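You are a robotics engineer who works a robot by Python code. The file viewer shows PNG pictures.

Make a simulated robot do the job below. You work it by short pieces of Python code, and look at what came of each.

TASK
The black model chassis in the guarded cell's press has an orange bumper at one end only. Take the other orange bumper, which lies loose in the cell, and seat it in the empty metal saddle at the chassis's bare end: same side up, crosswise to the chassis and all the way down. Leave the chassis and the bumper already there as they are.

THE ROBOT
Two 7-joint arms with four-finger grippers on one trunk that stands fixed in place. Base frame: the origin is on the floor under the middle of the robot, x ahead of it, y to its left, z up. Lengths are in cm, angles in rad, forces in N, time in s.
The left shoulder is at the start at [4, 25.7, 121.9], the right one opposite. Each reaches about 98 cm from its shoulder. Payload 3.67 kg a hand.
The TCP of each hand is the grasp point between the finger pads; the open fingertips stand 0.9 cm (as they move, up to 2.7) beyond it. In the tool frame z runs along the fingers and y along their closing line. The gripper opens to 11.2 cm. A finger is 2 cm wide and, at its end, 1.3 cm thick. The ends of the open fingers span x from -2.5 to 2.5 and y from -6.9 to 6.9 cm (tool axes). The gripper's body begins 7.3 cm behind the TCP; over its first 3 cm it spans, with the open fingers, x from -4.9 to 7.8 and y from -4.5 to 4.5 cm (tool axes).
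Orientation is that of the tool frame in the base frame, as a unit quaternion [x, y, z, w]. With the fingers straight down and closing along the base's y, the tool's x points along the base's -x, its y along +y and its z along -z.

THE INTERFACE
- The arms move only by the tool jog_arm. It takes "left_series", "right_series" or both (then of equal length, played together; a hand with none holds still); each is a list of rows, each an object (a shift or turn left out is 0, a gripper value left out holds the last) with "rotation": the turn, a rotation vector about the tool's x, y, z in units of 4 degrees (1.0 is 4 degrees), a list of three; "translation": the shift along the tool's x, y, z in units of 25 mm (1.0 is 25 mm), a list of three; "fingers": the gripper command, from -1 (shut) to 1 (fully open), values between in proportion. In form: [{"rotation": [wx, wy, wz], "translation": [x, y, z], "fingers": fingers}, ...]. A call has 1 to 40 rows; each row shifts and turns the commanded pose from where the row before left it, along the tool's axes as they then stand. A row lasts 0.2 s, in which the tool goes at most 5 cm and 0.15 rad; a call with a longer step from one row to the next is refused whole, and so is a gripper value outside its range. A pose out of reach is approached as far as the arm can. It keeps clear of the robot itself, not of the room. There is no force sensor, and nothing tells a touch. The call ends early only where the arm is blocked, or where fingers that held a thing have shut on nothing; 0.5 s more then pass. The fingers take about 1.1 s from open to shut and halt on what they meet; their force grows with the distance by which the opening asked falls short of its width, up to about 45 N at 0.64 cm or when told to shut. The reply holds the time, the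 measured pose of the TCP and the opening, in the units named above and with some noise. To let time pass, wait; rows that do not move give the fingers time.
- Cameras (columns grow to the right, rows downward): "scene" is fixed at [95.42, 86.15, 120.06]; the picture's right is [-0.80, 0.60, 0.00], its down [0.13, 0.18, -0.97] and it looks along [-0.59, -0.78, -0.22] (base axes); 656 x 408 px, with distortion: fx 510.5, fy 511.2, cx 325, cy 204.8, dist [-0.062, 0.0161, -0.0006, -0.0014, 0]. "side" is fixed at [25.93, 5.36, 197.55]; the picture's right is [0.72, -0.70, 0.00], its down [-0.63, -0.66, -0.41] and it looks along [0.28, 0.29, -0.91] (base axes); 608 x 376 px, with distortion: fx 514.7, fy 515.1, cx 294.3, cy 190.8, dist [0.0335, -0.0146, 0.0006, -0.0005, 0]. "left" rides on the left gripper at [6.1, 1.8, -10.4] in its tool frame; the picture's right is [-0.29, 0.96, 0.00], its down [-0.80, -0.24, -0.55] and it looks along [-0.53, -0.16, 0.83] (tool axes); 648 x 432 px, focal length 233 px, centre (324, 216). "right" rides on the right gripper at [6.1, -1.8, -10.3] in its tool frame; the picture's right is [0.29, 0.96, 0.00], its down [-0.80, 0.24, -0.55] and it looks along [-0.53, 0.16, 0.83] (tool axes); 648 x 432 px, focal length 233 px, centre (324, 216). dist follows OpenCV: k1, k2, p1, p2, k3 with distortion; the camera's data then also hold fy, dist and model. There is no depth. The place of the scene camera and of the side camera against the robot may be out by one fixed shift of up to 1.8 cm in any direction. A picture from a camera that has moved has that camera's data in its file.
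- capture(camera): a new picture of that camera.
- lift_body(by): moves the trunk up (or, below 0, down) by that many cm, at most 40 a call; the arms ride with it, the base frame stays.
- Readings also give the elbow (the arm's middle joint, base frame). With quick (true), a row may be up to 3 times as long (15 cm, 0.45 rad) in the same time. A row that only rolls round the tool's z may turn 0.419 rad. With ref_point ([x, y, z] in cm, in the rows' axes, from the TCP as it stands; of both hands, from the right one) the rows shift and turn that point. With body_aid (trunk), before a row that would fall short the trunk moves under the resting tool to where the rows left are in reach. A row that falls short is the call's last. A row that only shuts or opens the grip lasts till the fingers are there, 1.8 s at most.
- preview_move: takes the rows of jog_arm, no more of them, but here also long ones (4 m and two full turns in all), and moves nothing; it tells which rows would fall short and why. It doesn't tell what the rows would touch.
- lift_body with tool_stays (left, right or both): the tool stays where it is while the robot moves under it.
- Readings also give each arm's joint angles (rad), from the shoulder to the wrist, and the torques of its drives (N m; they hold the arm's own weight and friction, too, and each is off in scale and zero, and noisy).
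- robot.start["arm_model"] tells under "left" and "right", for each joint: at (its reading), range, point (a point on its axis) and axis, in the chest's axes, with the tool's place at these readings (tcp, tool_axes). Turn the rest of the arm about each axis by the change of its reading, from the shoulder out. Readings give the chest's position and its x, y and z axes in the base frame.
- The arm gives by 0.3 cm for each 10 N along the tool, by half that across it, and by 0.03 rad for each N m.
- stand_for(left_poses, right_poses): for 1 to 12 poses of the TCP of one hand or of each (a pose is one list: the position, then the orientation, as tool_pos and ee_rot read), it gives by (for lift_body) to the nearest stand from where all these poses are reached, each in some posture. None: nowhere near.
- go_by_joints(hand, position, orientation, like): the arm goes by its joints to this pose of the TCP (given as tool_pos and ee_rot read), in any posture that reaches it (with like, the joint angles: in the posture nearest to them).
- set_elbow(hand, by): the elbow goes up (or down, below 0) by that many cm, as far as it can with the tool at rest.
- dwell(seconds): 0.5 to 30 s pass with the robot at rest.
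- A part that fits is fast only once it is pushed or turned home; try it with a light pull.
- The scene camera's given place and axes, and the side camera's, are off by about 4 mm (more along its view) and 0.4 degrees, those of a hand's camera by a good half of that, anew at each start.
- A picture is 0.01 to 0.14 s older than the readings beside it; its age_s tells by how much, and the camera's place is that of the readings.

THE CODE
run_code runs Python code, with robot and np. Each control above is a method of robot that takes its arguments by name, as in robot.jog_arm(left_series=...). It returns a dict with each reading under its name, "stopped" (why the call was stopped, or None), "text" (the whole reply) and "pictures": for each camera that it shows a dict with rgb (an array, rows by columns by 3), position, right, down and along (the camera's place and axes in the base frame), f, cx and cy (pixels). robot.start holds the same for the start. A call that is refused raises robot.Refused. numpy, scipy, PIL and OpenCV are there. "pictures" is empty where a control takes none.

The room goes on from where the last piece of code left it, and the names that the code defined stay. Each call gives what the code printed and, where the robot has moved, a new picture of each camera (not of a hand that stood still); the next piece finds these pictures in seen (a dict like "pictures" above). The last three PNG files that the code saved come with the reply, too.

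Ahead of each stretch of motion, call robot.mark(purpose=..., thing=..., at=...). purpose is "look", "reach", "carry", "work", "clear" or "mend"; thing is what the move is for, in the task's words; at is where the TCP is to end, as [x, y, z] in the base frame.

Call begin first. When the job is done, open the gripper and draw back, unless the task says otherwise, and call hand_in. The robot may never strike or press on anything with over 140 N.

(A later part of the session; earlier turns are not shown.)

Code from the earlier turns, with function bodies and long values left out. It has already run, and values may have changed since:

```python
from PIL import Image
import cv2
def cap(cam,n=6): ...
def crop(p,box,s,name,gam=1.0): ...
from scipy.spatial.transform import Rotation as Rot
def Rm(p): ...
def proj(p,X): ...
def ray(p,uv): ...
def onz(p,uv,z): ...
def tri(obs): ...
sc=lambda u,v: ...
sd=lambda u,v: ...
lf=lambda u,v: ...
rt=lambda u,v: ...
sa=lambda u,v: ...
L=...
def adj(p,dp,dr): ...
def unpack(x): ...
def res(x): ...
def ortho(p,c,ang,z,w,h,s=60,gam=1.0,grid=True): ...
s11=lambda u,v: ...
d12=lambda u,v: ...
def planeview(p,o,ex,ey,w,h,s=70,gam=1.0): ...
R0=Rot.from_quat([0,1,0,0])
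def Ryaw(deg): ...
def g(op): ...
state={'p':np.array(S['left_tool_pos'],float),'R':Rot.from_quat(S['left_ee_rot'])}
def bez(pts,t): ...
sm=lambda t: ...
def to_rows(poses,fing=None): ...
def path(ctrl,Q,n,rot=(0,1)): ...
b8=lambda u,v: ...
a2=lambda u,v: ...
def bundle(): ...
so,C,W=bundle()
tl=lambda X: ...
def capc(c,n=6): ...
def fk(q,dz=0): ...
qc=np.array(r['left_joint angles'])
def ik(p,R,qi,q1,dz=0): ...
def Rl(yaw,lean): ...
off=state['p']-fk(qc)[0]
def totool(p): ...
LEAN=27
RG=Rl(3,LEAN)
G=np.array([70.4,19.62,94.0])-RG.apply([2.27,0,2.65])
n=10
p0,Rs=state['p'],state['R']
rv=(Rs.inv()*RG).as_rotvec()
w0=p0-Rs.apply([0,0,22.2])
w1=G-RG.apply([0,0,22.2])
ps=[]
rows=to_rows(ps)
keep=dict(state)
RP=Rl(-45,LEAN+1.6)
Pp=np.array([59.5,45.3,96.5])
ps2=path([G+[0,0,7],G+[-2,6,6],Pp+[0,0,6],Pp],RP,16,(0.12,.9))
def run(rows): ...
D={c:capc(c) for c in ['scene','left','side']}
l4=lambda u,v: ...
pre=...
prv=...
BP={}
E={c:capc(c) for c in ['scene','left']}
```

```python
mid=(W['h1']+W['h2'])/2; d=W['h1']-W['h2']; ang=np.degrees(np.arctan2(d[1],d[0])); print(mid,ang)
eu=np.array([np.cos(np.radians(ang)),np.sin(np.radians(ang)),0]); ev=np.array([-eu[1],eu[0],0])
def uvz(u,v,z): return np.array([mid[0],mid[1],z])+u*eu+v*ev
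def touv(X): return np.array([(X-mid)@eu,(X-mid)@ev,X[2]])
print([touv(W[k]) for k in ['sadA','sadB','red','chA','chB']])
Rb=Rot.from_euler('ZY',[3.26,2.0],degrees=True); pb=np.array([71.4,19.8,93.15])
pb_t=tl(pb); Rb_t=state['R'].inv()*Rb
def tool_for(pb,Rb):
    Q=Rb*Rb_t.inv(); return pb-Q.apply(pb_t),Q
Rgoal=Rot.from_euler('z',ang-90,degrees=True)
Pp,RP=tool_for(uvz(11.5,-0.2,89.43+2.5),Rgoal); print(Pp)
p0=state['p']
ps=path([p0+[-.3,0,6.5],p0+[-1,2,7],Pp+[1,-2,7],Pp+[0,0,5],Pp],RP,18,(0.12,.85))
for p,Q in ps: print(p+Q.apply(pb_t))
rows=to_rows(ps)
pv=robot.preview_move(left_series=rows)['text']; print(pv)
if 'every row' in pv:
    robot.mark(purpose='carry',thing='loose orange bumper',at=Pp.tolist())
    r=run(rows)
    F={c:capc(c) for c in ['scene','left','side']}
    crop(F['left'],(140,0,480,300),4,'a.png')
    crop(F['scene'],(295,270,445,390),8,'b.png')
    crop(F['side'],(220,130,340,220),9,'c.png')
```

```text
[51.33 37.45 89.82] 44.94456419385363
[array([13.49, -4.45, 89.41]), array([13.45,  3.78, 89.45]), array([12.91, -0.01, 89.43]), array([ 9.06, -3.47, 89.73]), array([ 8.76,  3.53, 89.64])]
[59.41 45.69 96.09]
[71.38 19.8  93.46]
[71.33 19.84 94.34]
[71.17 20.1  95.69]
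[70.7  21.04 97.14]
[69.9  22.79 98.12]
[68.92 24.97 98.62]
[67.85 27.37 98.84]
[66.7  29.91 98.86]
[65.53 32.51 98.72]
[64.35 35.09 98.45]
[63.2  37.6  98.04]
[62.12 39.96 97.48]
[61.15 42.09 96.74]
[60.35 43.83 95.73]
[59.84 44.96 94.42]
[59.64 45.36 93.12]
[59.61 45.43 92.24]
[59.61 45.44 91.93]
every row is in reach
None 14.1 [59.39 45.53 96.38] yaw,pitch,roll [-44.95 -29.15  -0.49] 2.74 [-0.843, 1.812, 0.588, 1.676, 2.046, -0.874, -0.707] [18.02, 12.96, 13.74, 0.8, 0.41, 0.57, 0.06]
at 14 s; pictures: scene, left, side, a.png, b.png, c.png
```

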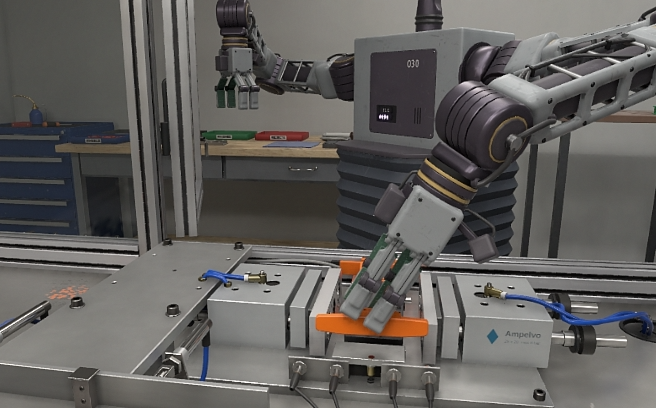

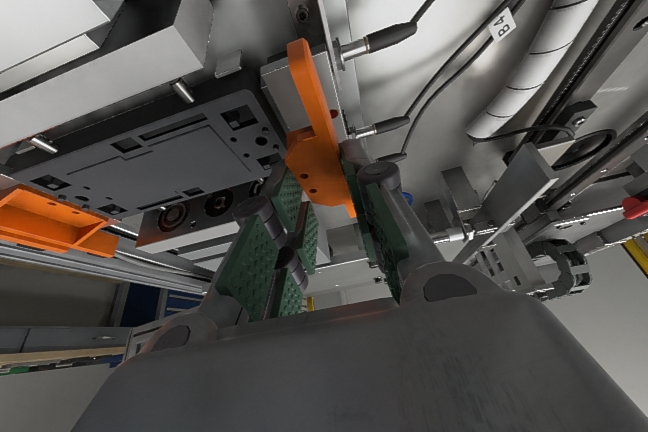

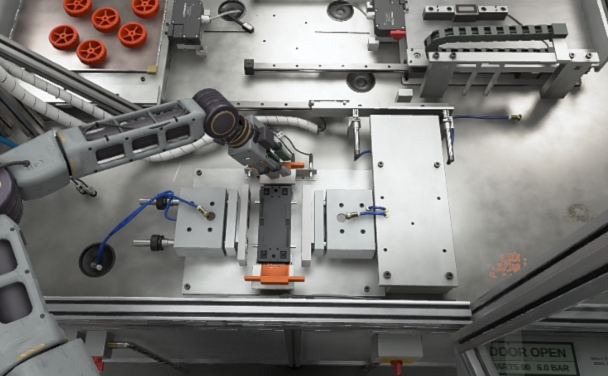

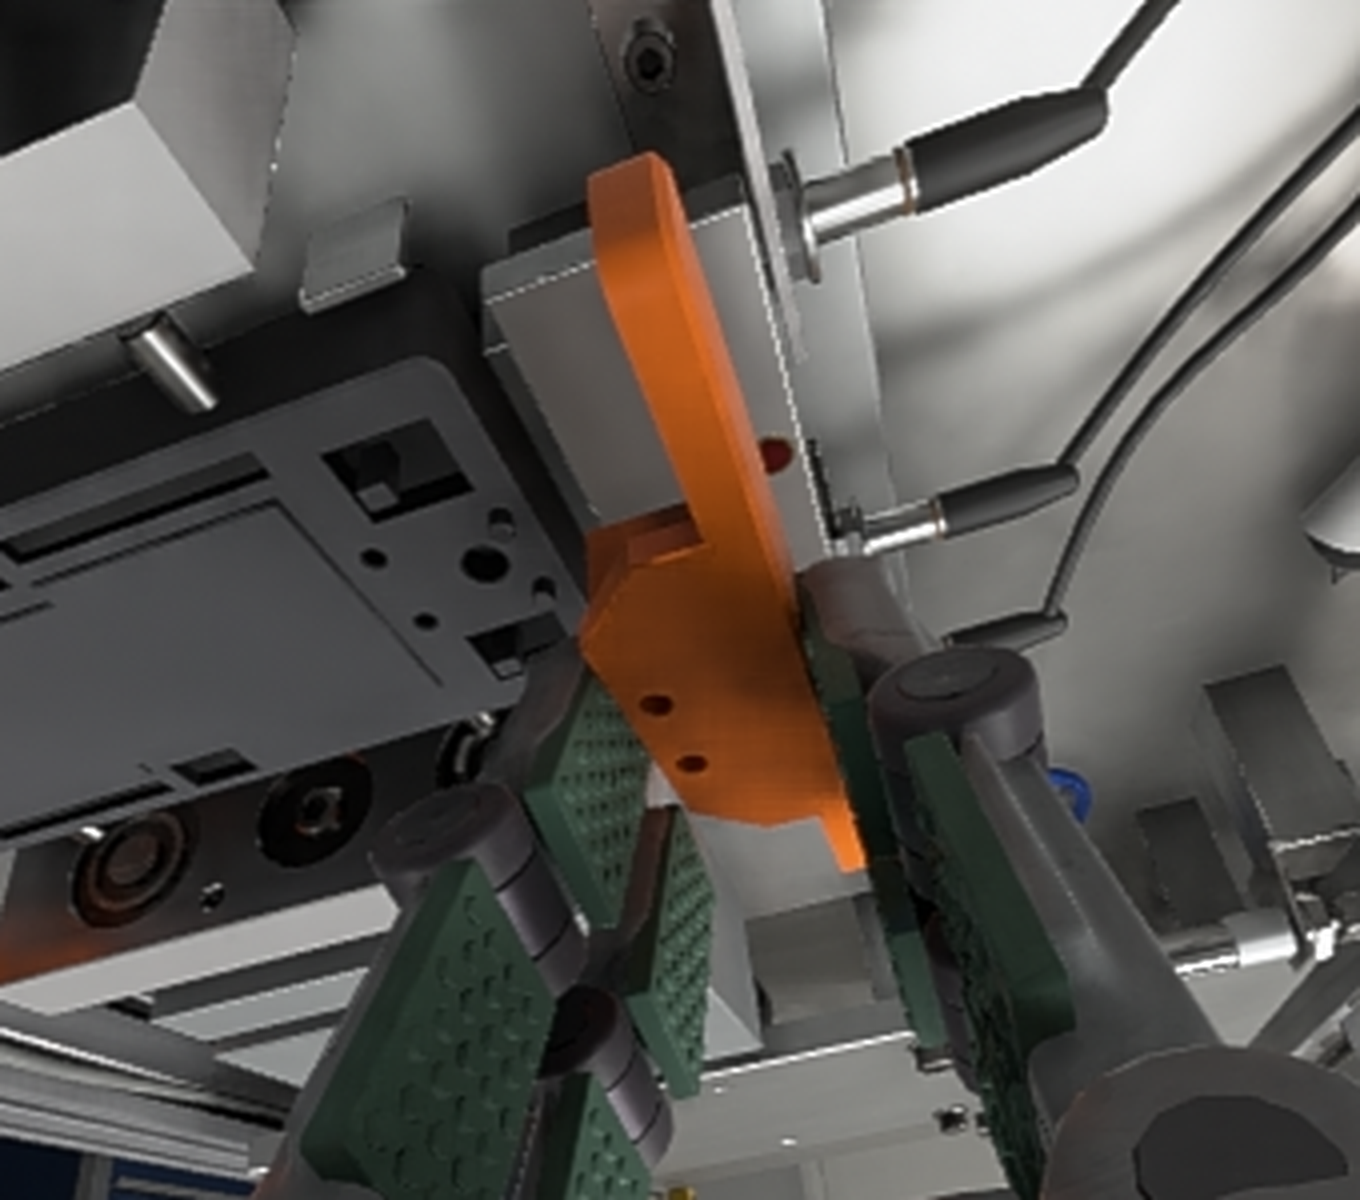

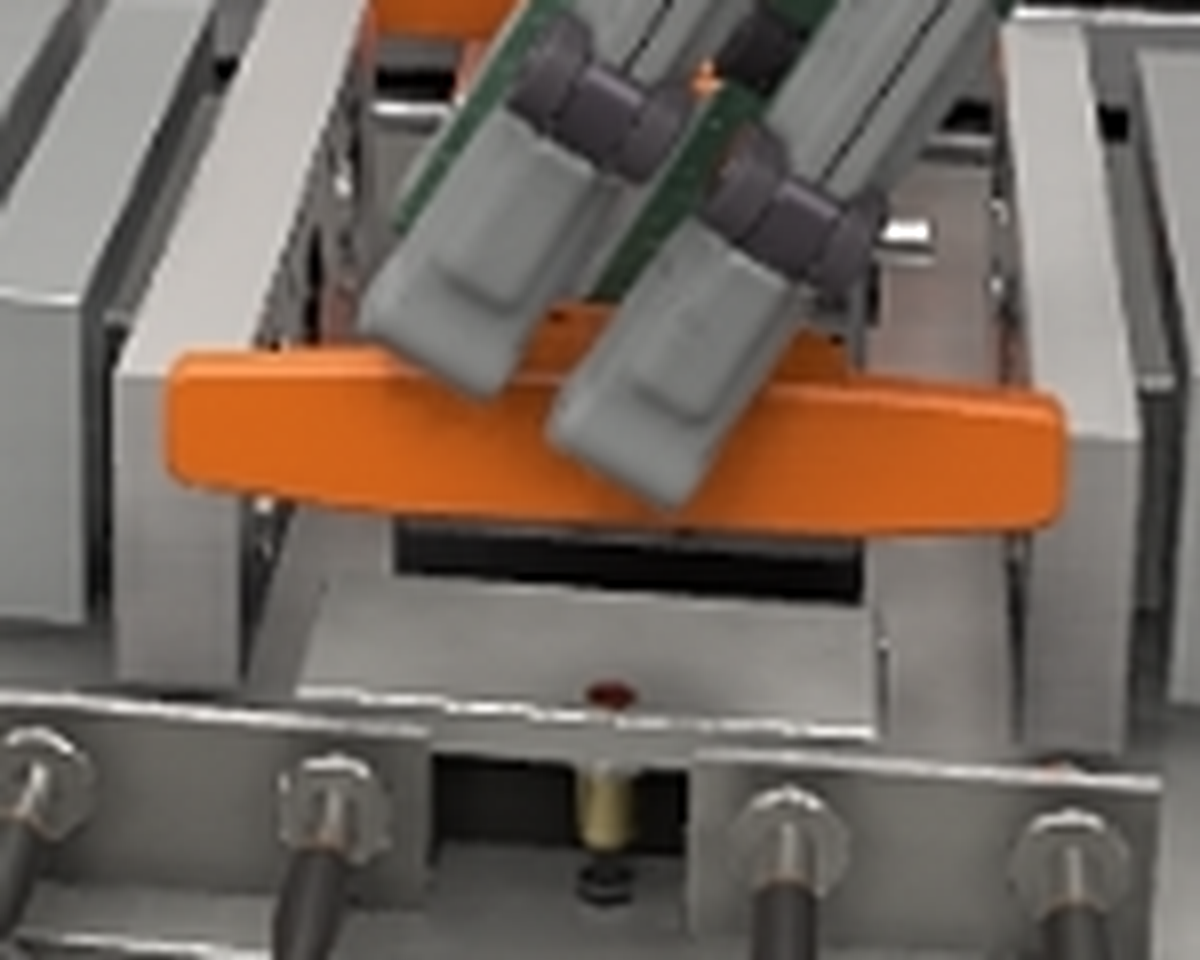

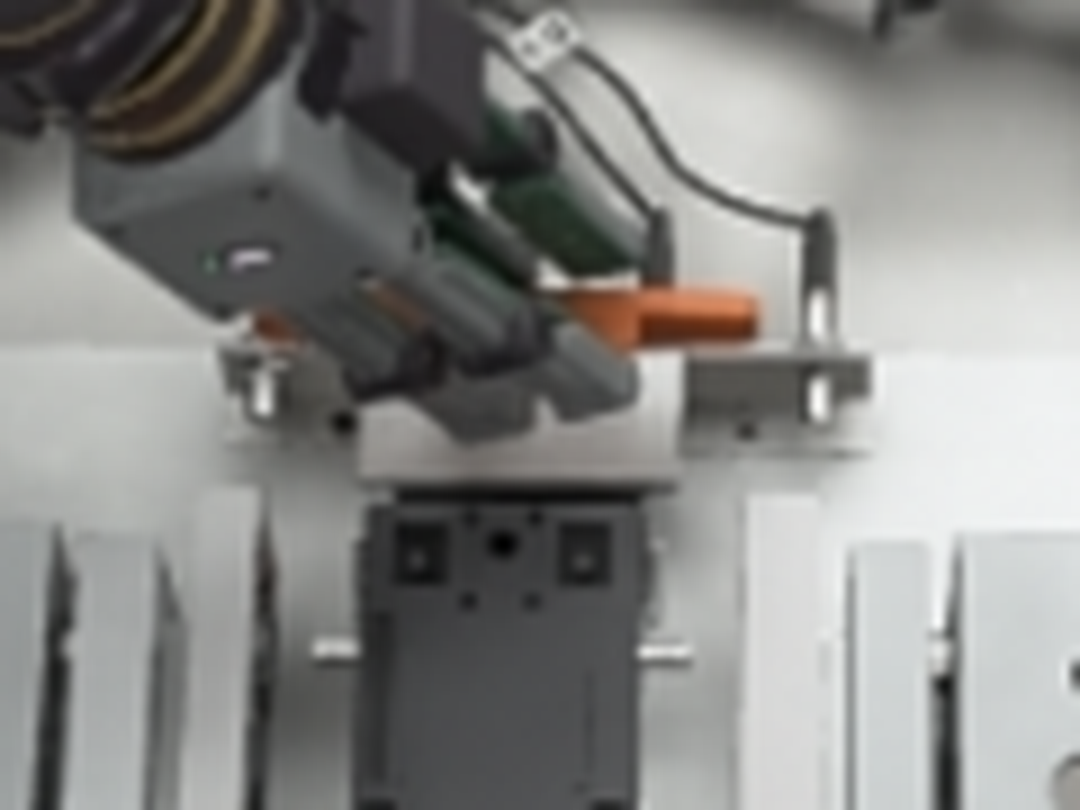

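```python
crop(F['left'],(245,30,365,160),9,'a.png',0.75)
f4=lambda u,v:(140+u/4,v/4); s8=lambda u,v:(295+u/8,270+v/8); d9=lambda u,v:(220+u/9,130+v/9)
for k,uv in [('red',f4(772,455)),('h1',f4(484,564)),('sadB',f4(745,206))]:
    X,rr=tri([(F['left'],uv),(C['scene'],L[k]['scene']),(C['side'],L[k]['side'])]); print(k,touv(X),rr,touv(W[k]),touv(onz(F['left'],uv,W[k][2])))
def onv(p,uv,v):
    d=ray(p,uv); return touv(p['position']+d*(v-touv(p['position'])[1])/(d@ev))
def onu(p,uv,u):
    d=ray(p,uv); return touv(p['position']+d*(u-touv(p['position'])[0])/(d@eu))
print('cam',touv(F['left']['position']))
for uv in [(745,206),(740,175),(482,268),(486,303),(485,355),(508,347)]: print(uv,onv(F['left'],f4(*uv),3.8))
for uv in [(330,577),(872,607)]: print(onu(F['scene'],s8(*uv),9.5))
for k,a_,b_ in [('bh1',f4(691,763),s8(558,317)),('s1',f4(632,563),s8(848,345))]:
    X,rr=tri([(F['left'],a_),(F['scene'],b_)]); print(k,touv(X),rr)
print('pred',touv(state['p']+state['R'].apply(pb_t)))
Image.fromarray(np.vstack([planeview(F['scene'],uvz(12.8,0,92),ev,(0,0,1),16,8),planeview(F['scene'],uvz(13.4,0,89.43),ev,(0,0,1),16,4)])).save('b.png')
crop(F['left'],(0,160,150,280),7,'c.png',0.75)
```

```text
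red [12.89 -0.03 89.46] [array([-0.35, -1.03]), array([-0.18, -0.34]), array([ 0.13, -0.1 ])] [12.91 -0.01 89.43] [12.9  -0.14 89.43]
h1 [ 7.74 -0.03 89.83] [array([-0.14, -1.29]), array([-0.17, -0.53]), array([ 0.15, -0.03])] [ 7.79 -0.   89.79] [ 7.67 -0.17 89.79]
sadB [13.38  3.72 89.44] [array([-0.79, -1.35]), array([-0.56, -0.2 ]), array([-0.02, -0.16])] [13.45  3.78 89.45] [13.4   3.65 89.45]
cam [ 13.25  10.48 102.46]
(745, 206) [13.4   3.8  89.73]
(740, 175) [13.44  3.8  89.01]
(482, 268) [ 9.78  3.8  88.93]
(486, 303) [ 9.83  3.8  89.77]
(485, 355) [ 9.8   3.8  90.87]
(508, 347) [10.12  3.8  90.87]
[ 9.5  -4.45 89.11]
[ 9.5   3.71 89.24]
bh1 [10.64 -1.05 94.23] [array([ 0.12, -1.44]), array([-0.34, -0.7 ])]
s1 [11.22  3.12 94.31] [array([ 0.03, -1.72]), array([-0.41, -0.52])]
pred [11.36 -0.31 92.22]
at 14 s; pictures: a.png, b.png, c.png
```

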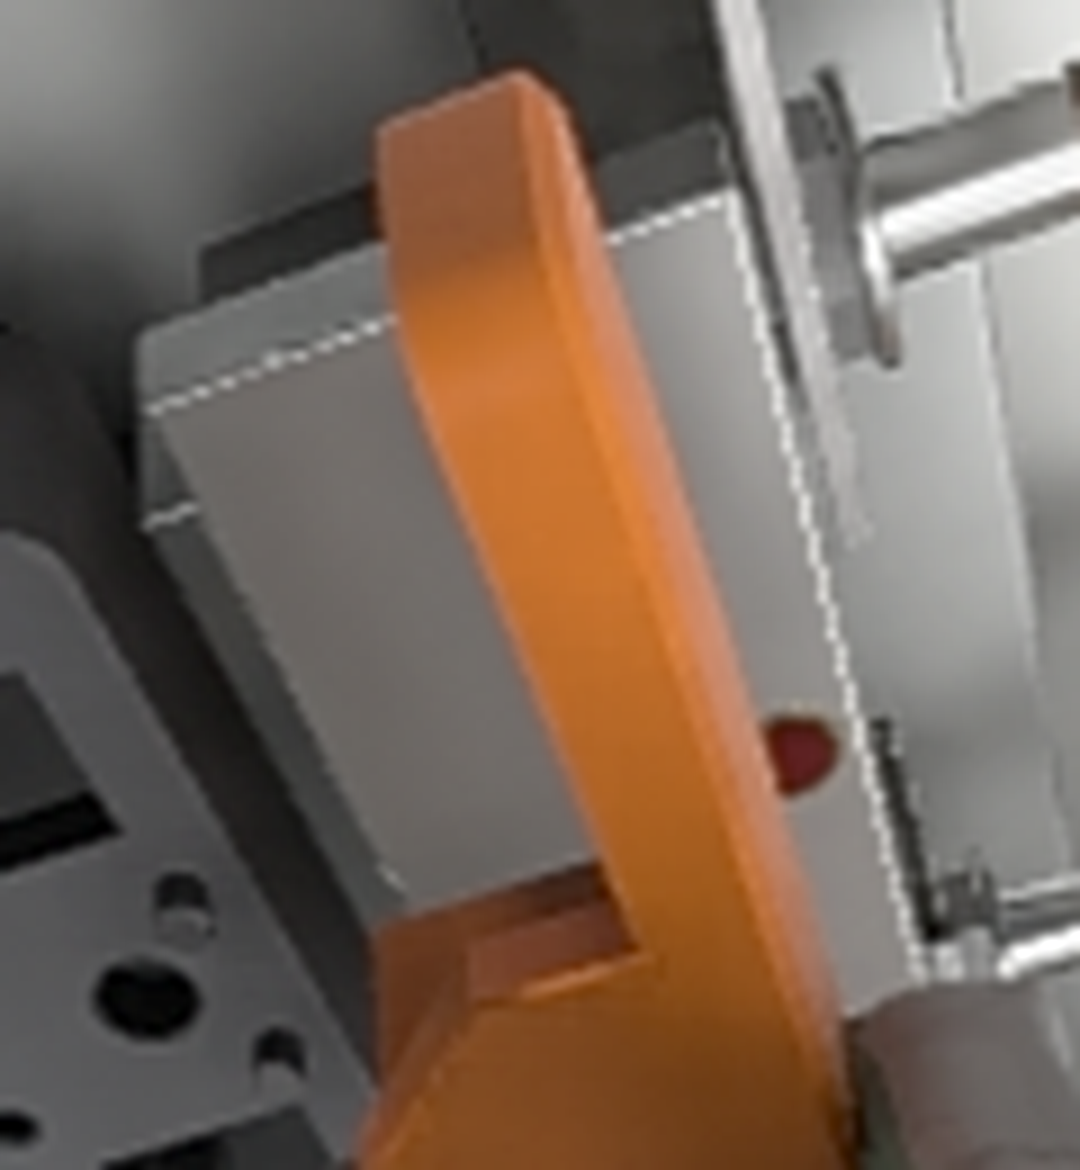

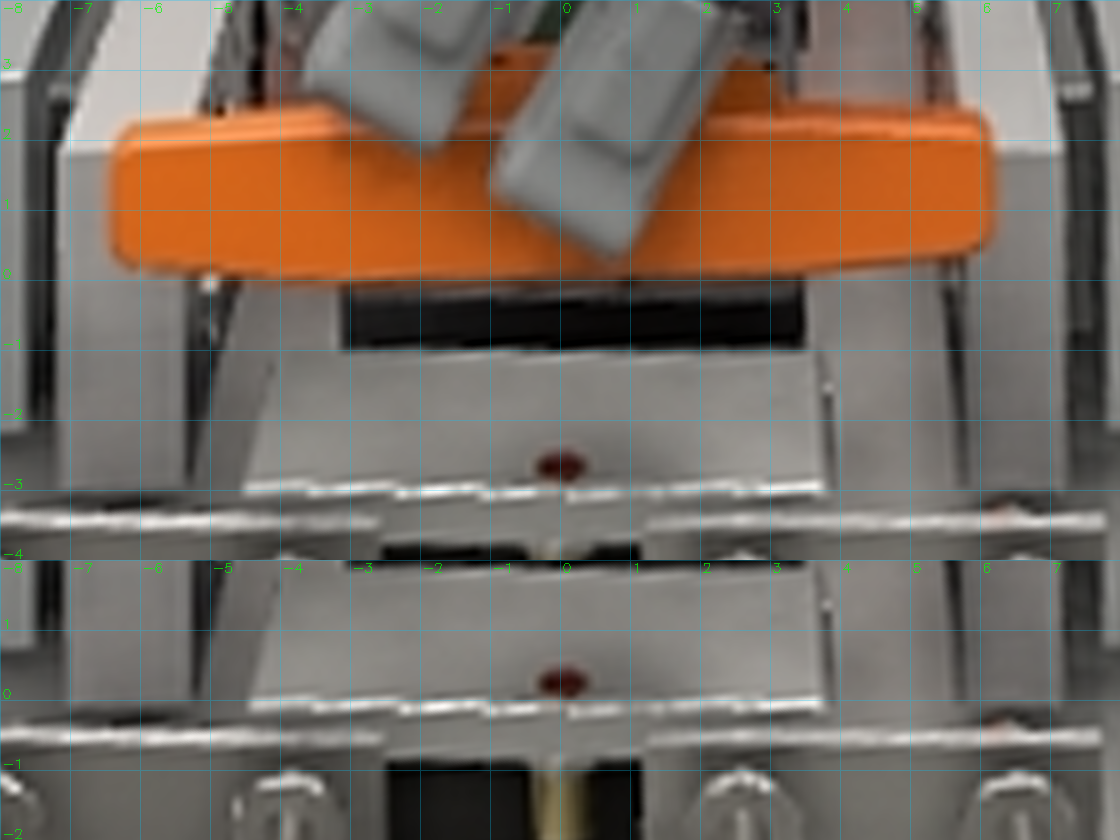

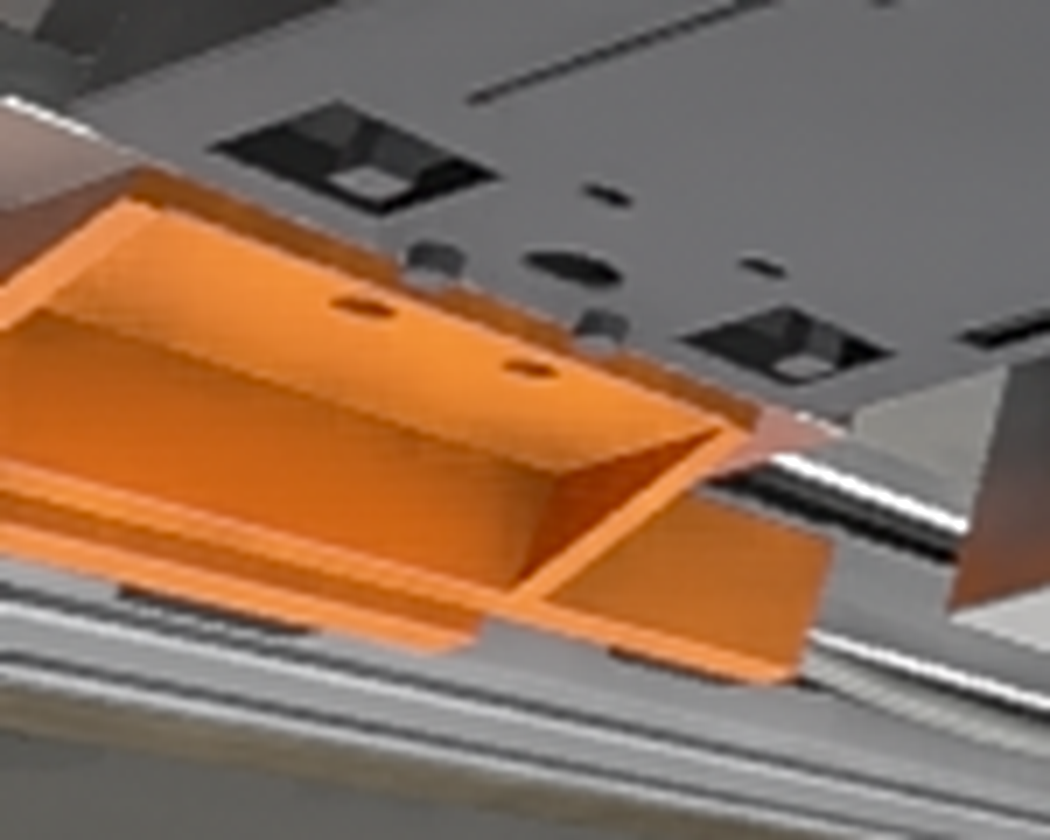

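```python
pb_now=state['p']+state['R'].apply(pb_t)
RP=Rl(ang-90,28.5)
pb_goal=pb_now+0.13*eu-0.03*ev-np.array([0,0,2.85])
Pp=pb_goal-RP.apply(pb_t); print(Pp)
ps=path([Pp+[0,0,1.5],Pp],RP,7,(0,.6))
rows=to_rows(ps)
pv=robot.preview_move(left_series=rows)['text']; print(pv)
if 'every row' in pv:
    robot.mark(purpose='carry',thing='loose orange bumper',at=Pp.tolist())
    r=run(rows)
    H={c:capc(c) for c in ['scene','left','side']}
    print('pred',touv(state['p']+state['R'].apply(pb_t)),'corner',touv(state['p']+state['R'].apply([2.27,0,2.65])))
    crop(H['left'],(200,20,420,240),5,'a.png',0.8)
    crop(H['scene'],(295,280,445,390),8,'b.png')
    Image.fromarray(planeview(H['scene'],uvz(12.92,0,89.43),ev,(0,0,1),16,8)).save('c.png')
```

```text
[59.51 45.54 93.53]
every row is in reach
None 15.8 [59.48 45.5  93.79] yaw,pitch,roll [-45.06 -28.75   0.53] 2.74 [-0.871, 1.848, 0.541, 1.665, 2.065, -0.796, -0.723] [15.31, 11.97, 11.14, 0.81, 0.34, 0.18, -0.01]
pred [11.47 -0.36 89.63] corner [11.48  0.65 90.37]
at 16 s; pictures: scene, left, side, a.png, b.png, c.png
```

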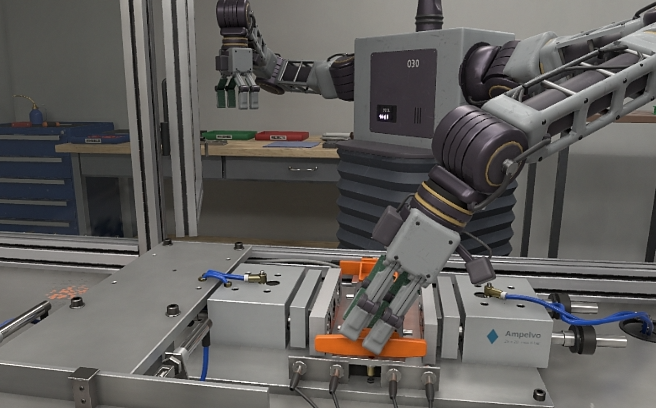

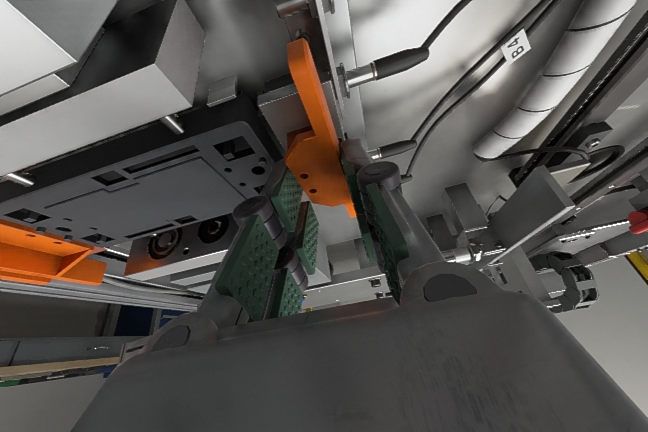

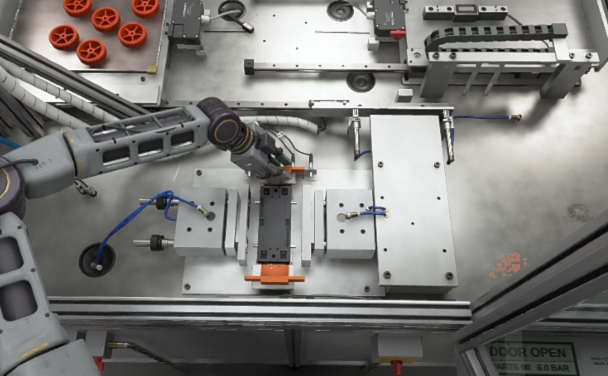

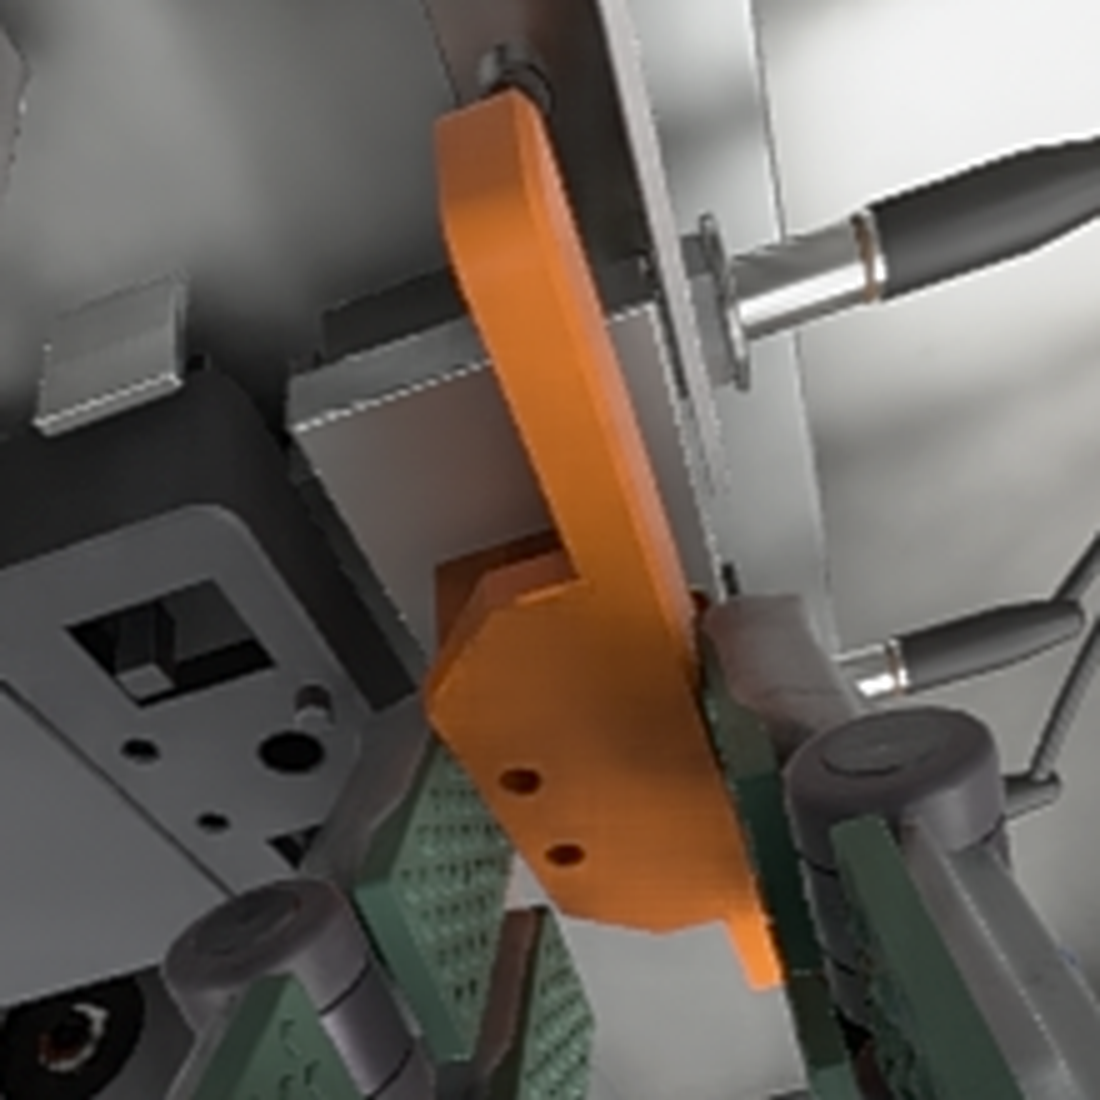

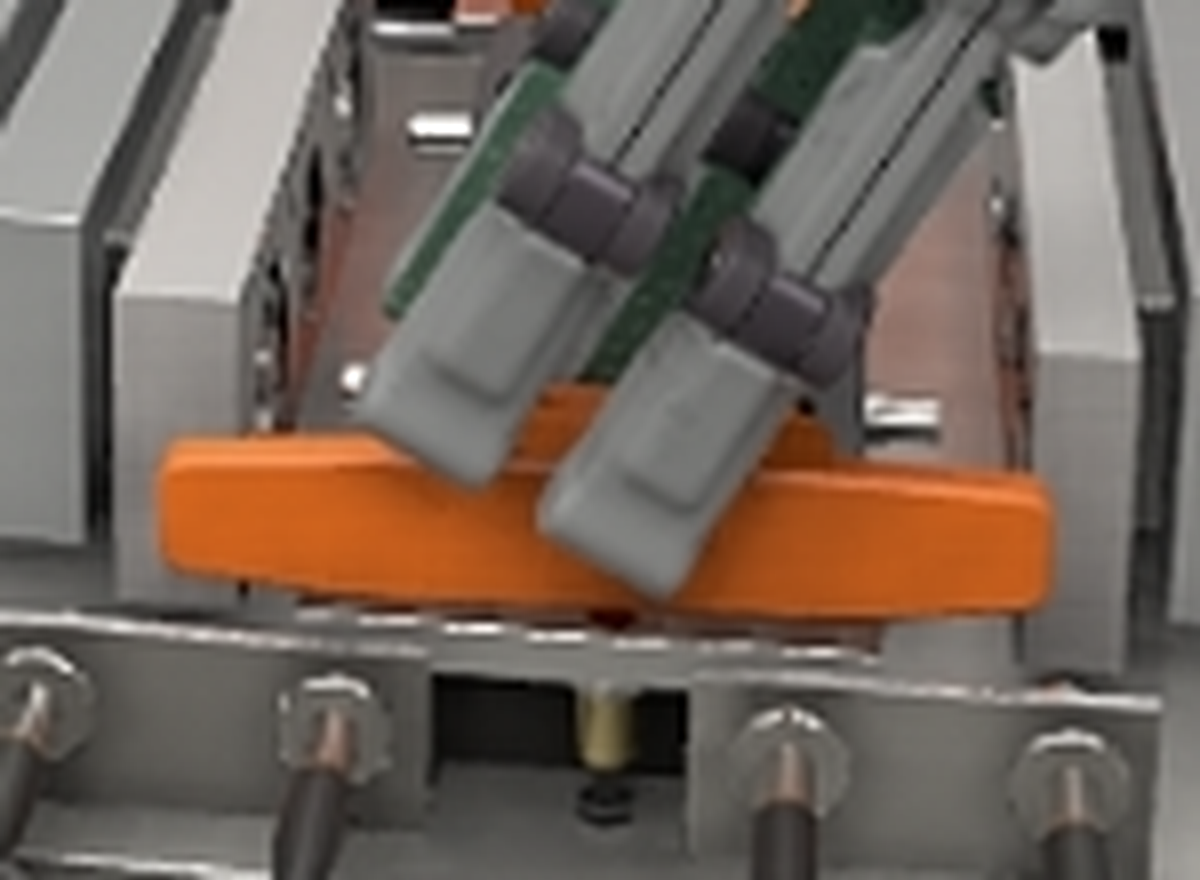

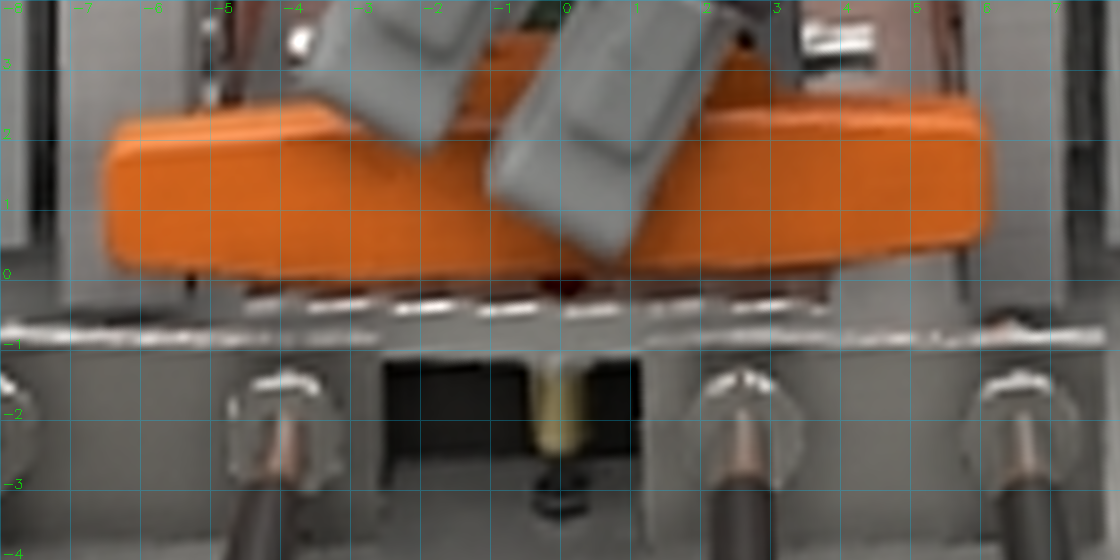

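```python
p0=state['p']; Pe=np.array([48.,52.,110.])
n=12
ps=path([p0+[0,0,8],p0+[-2,2,14],Pe],Rl(-35,15),n,(.25,1))
rows=[{'fingers':g(3.8)}]+to_rows(ps,[None,None,g(5)]+[1.0]*(n-3))
pv=robot.preview_move(left_series=rows)['text']; print(pv)
if 'every row' in pv:
    robot.mark(purpose='clear',thing='seated orange bumper',at=Pe.tolist())
    r=run(rows)
    J={c:capc(c) for c in ['scene','left','side']}
    crop(J['scene'],(295,245,445,390),7,'a.png')
    Image.fromarray(np.vstack([ortho(C['side'],mid,ang,89.8,34,15,36),ortho(J['side'],mid,ang,89.8,34,15,36),ortho(J['side'],mid,ang,91.6,34,15,36)])).save('b.png')
    Image.fromarray(planeview(J['scene'],uvz(12.92,0,89.43),ev,(0,0,1),16,8)).save('c.png')
```

```text
every row is in reach
None 19.0 [ 48.2   52.12 109.87] yaw,pitch,roll [-35.04 -14.67  -0.31] 11.22 [-0.321, 1.44, 0.634, 1.866, 1.637, -1.663, -0.363] [11.84, 19.22, 12.94, 2.74, 0.33, 0.23, 0.01]
at 19 s; pictures: scene, left, side, a.png, b.png, c.png
```

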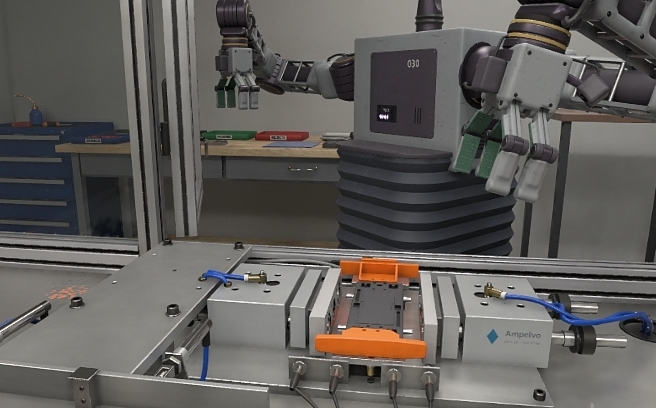

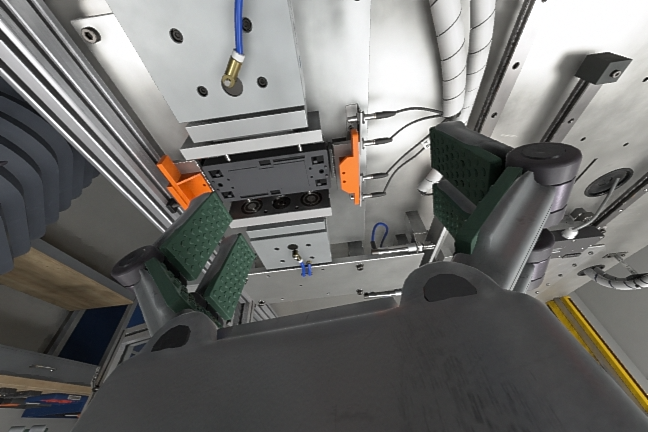

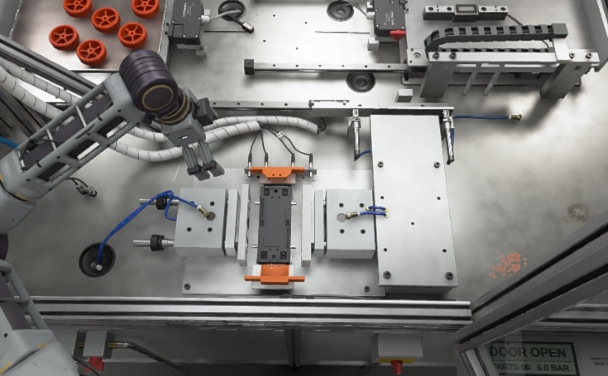

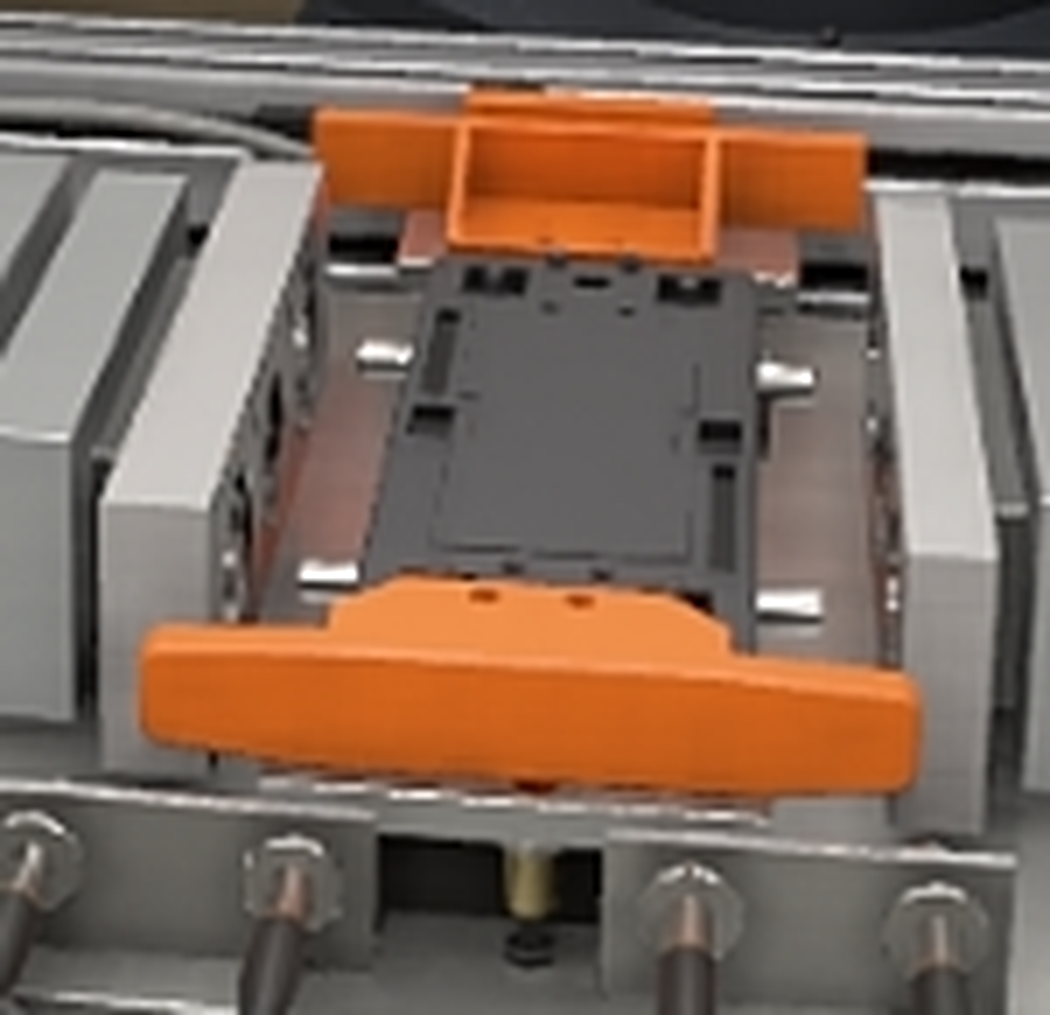

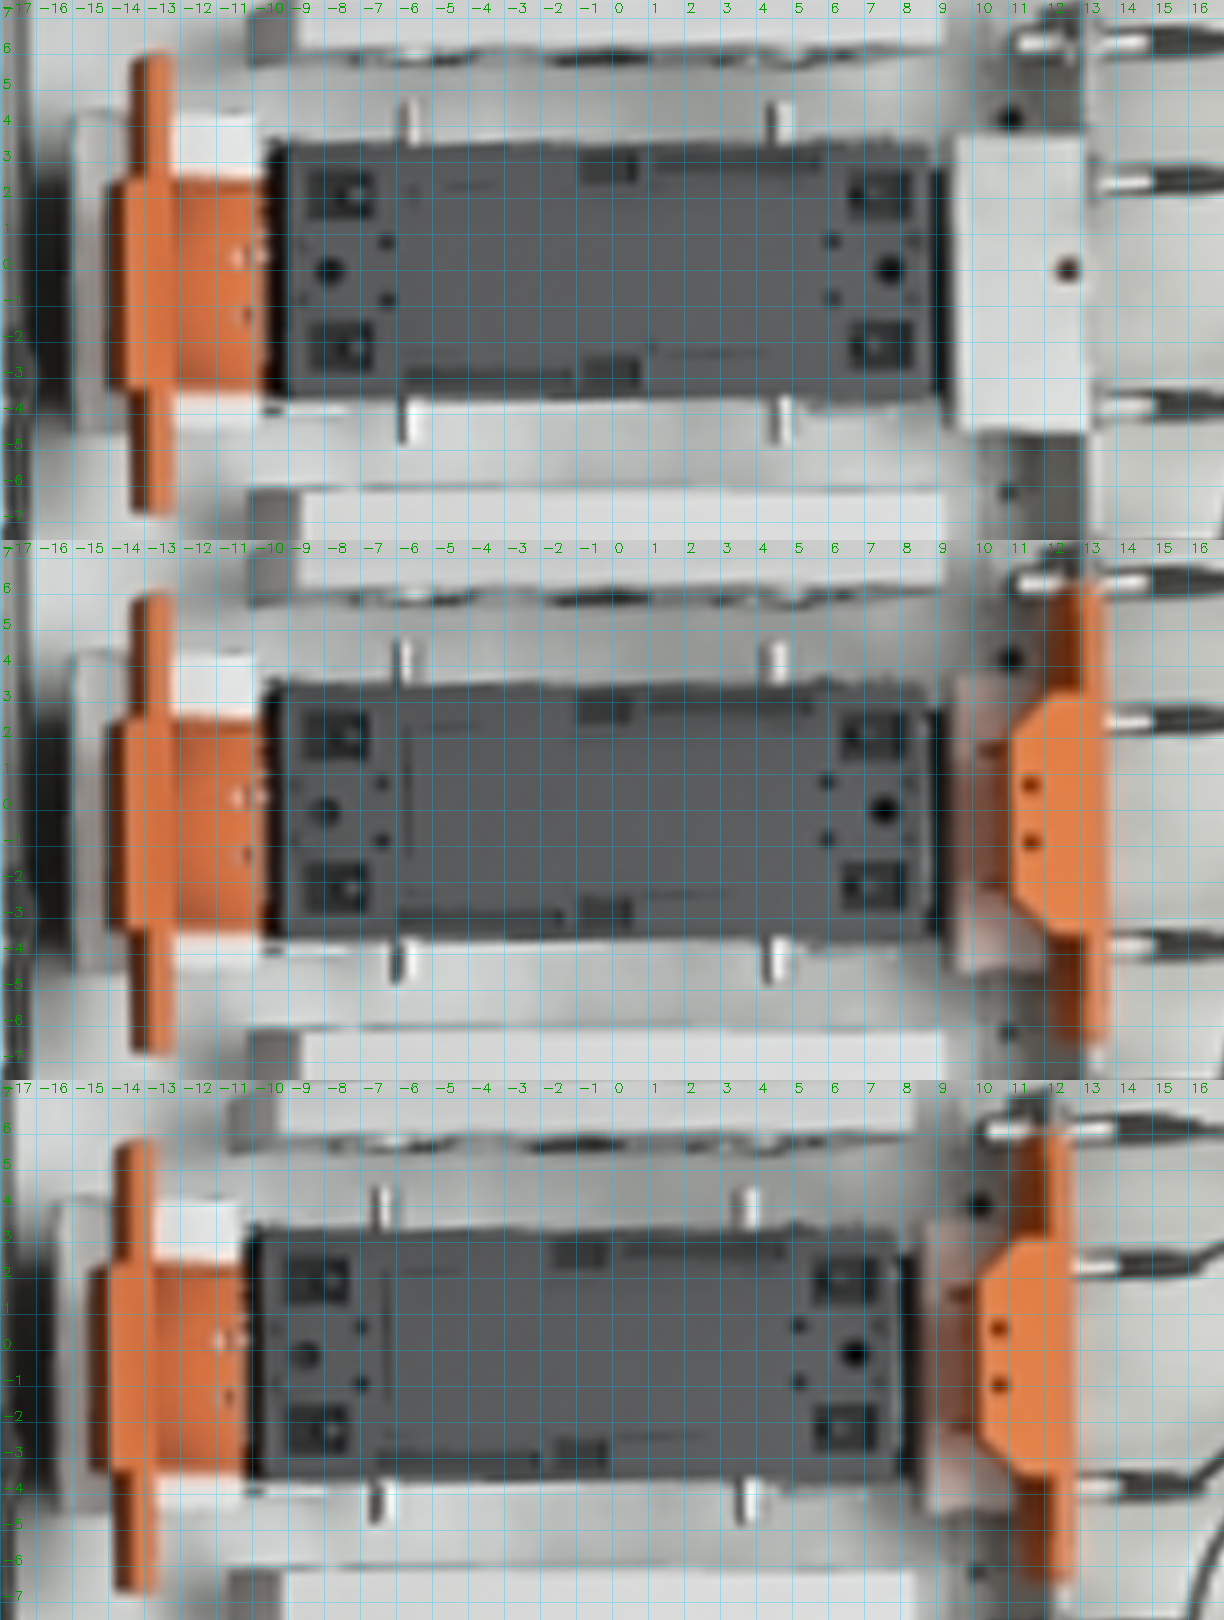

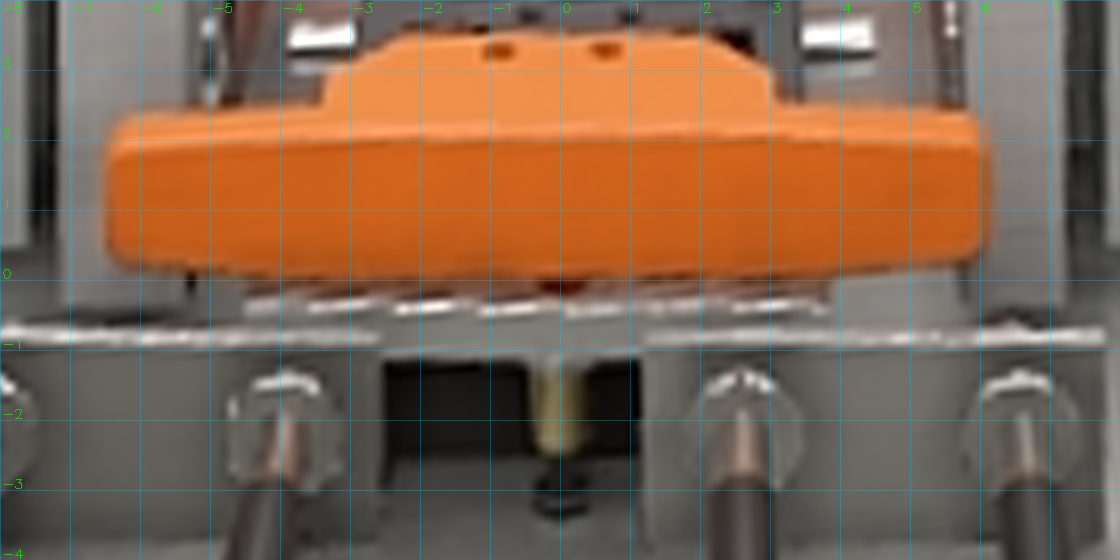

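```python
crop(J['side'],(240,155,312,205),15,'a.png',0.8)
crop(J['left'],(290,110,390,215),10,'b.png',0.8)
def shift(p,q,w=12,h=6.4,c=None):
    c=mid if c is None else c
    a=cv2.cvtColor(ortho(p,c,ang,89.8,w+1,h+1,50,grid=False),cv2.COLOR_RGB2GRAY); b=cv2.cvtColor(ortho(q,c,ang,89.8,w,h,50,grid=False),cv2.COLOR_RGB2GRAY)
    m=cv2.matchTemplate(a,b,cv2.TM_CCOEFF_NORMED); _,v,_,l=cv2.minMaxLoc(m); return -(l[0]-25)/50,(l[1]-25)/50,round(v,2)
for nm,K in [('hover',F),('down',H),('end',J)]:
    print(nm,[shift(C[c],K[c],3,6,uvz(u,0,89.8)) for c,u in [('side',-7.2),('side',6.8),('scene',-7)]])
a7=lambda u,v:(295+u/7,245+v/7)
for s_,(u,v) in [((484,596),(10.77,-0.97)),((579,600),(10.75,0.6))]:
    X,rr=tri([(J['scene'],a7(*s_)),(J['side'],proj(J['side'],uvz(u,v,91.6))[0])]); print(touv(X),rr)
```

```text
hover [(0.0, 0.0, 0.99), (-0.02, 0.02, 0.89), (-0.5, -0.5, 0.09)]
down [(0.0, 0.0, 0.99), (0.0, 0.02, 0.89), (0.04, 0.02, 0.38)]
end [(-0.14, -0.02, 0.97), (-0.14, -0.02, 0.98), (-0.14, -0.02, 0.98)]
[10.77 -0.99 91.6 ] [array([0.2 , 0.01]), array([ 0.1, -0. ])]
[10.74  0.58 91.62] [array([0.13, 0.  ]), array([ 0.07, -0.  ])]
at 19 s; pictures: a.png, b.png
```

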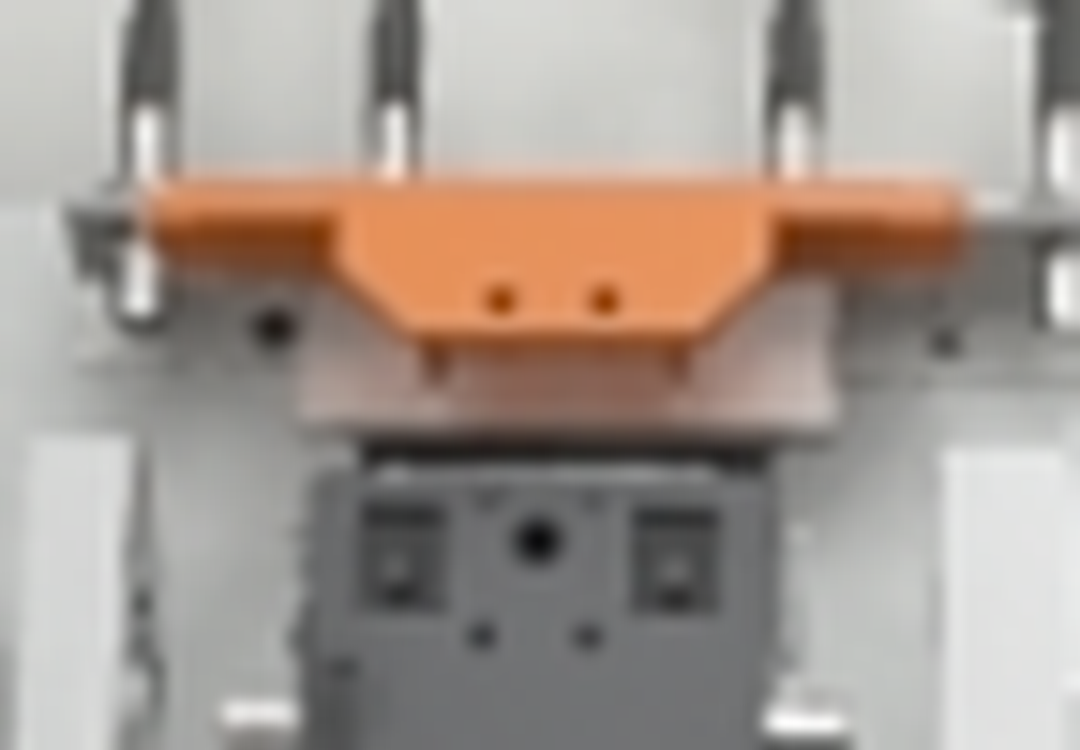

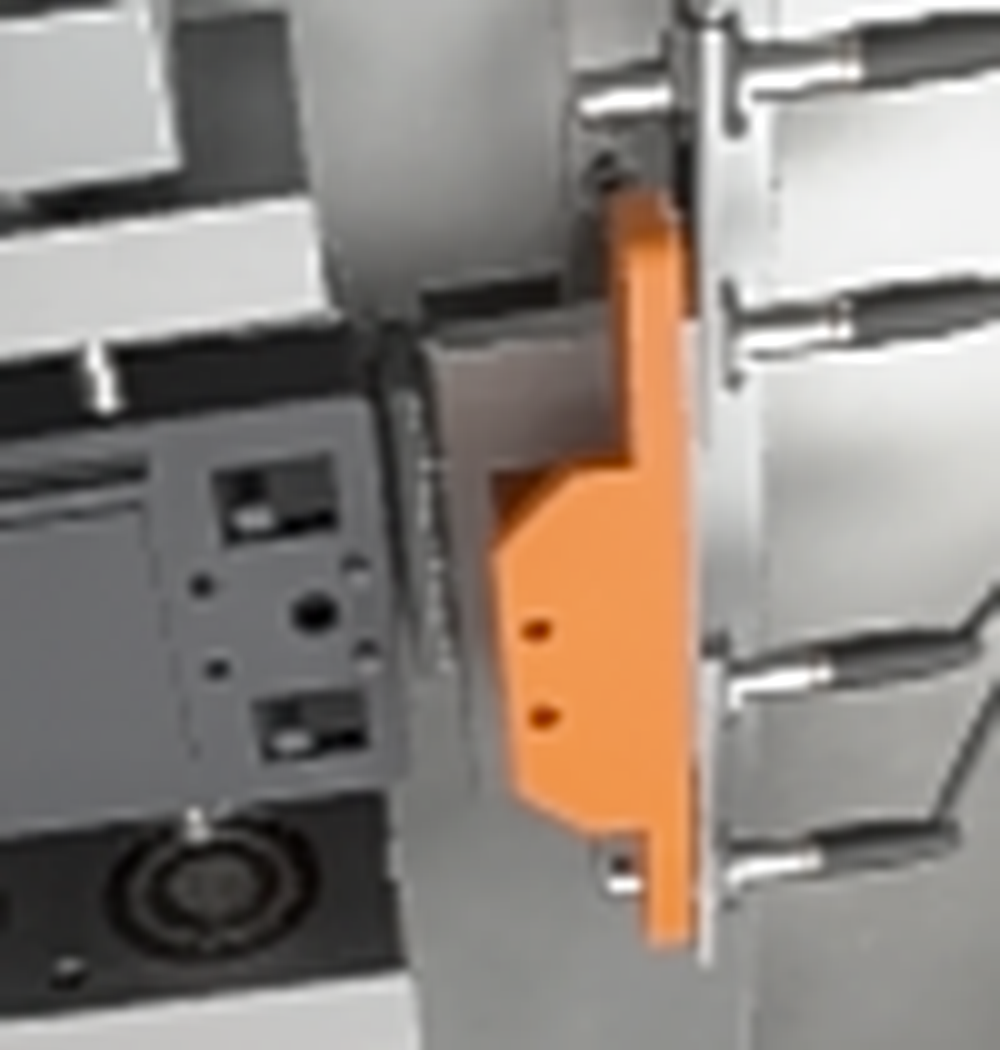

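Request:
hand_in()

```text
Handed in.
```

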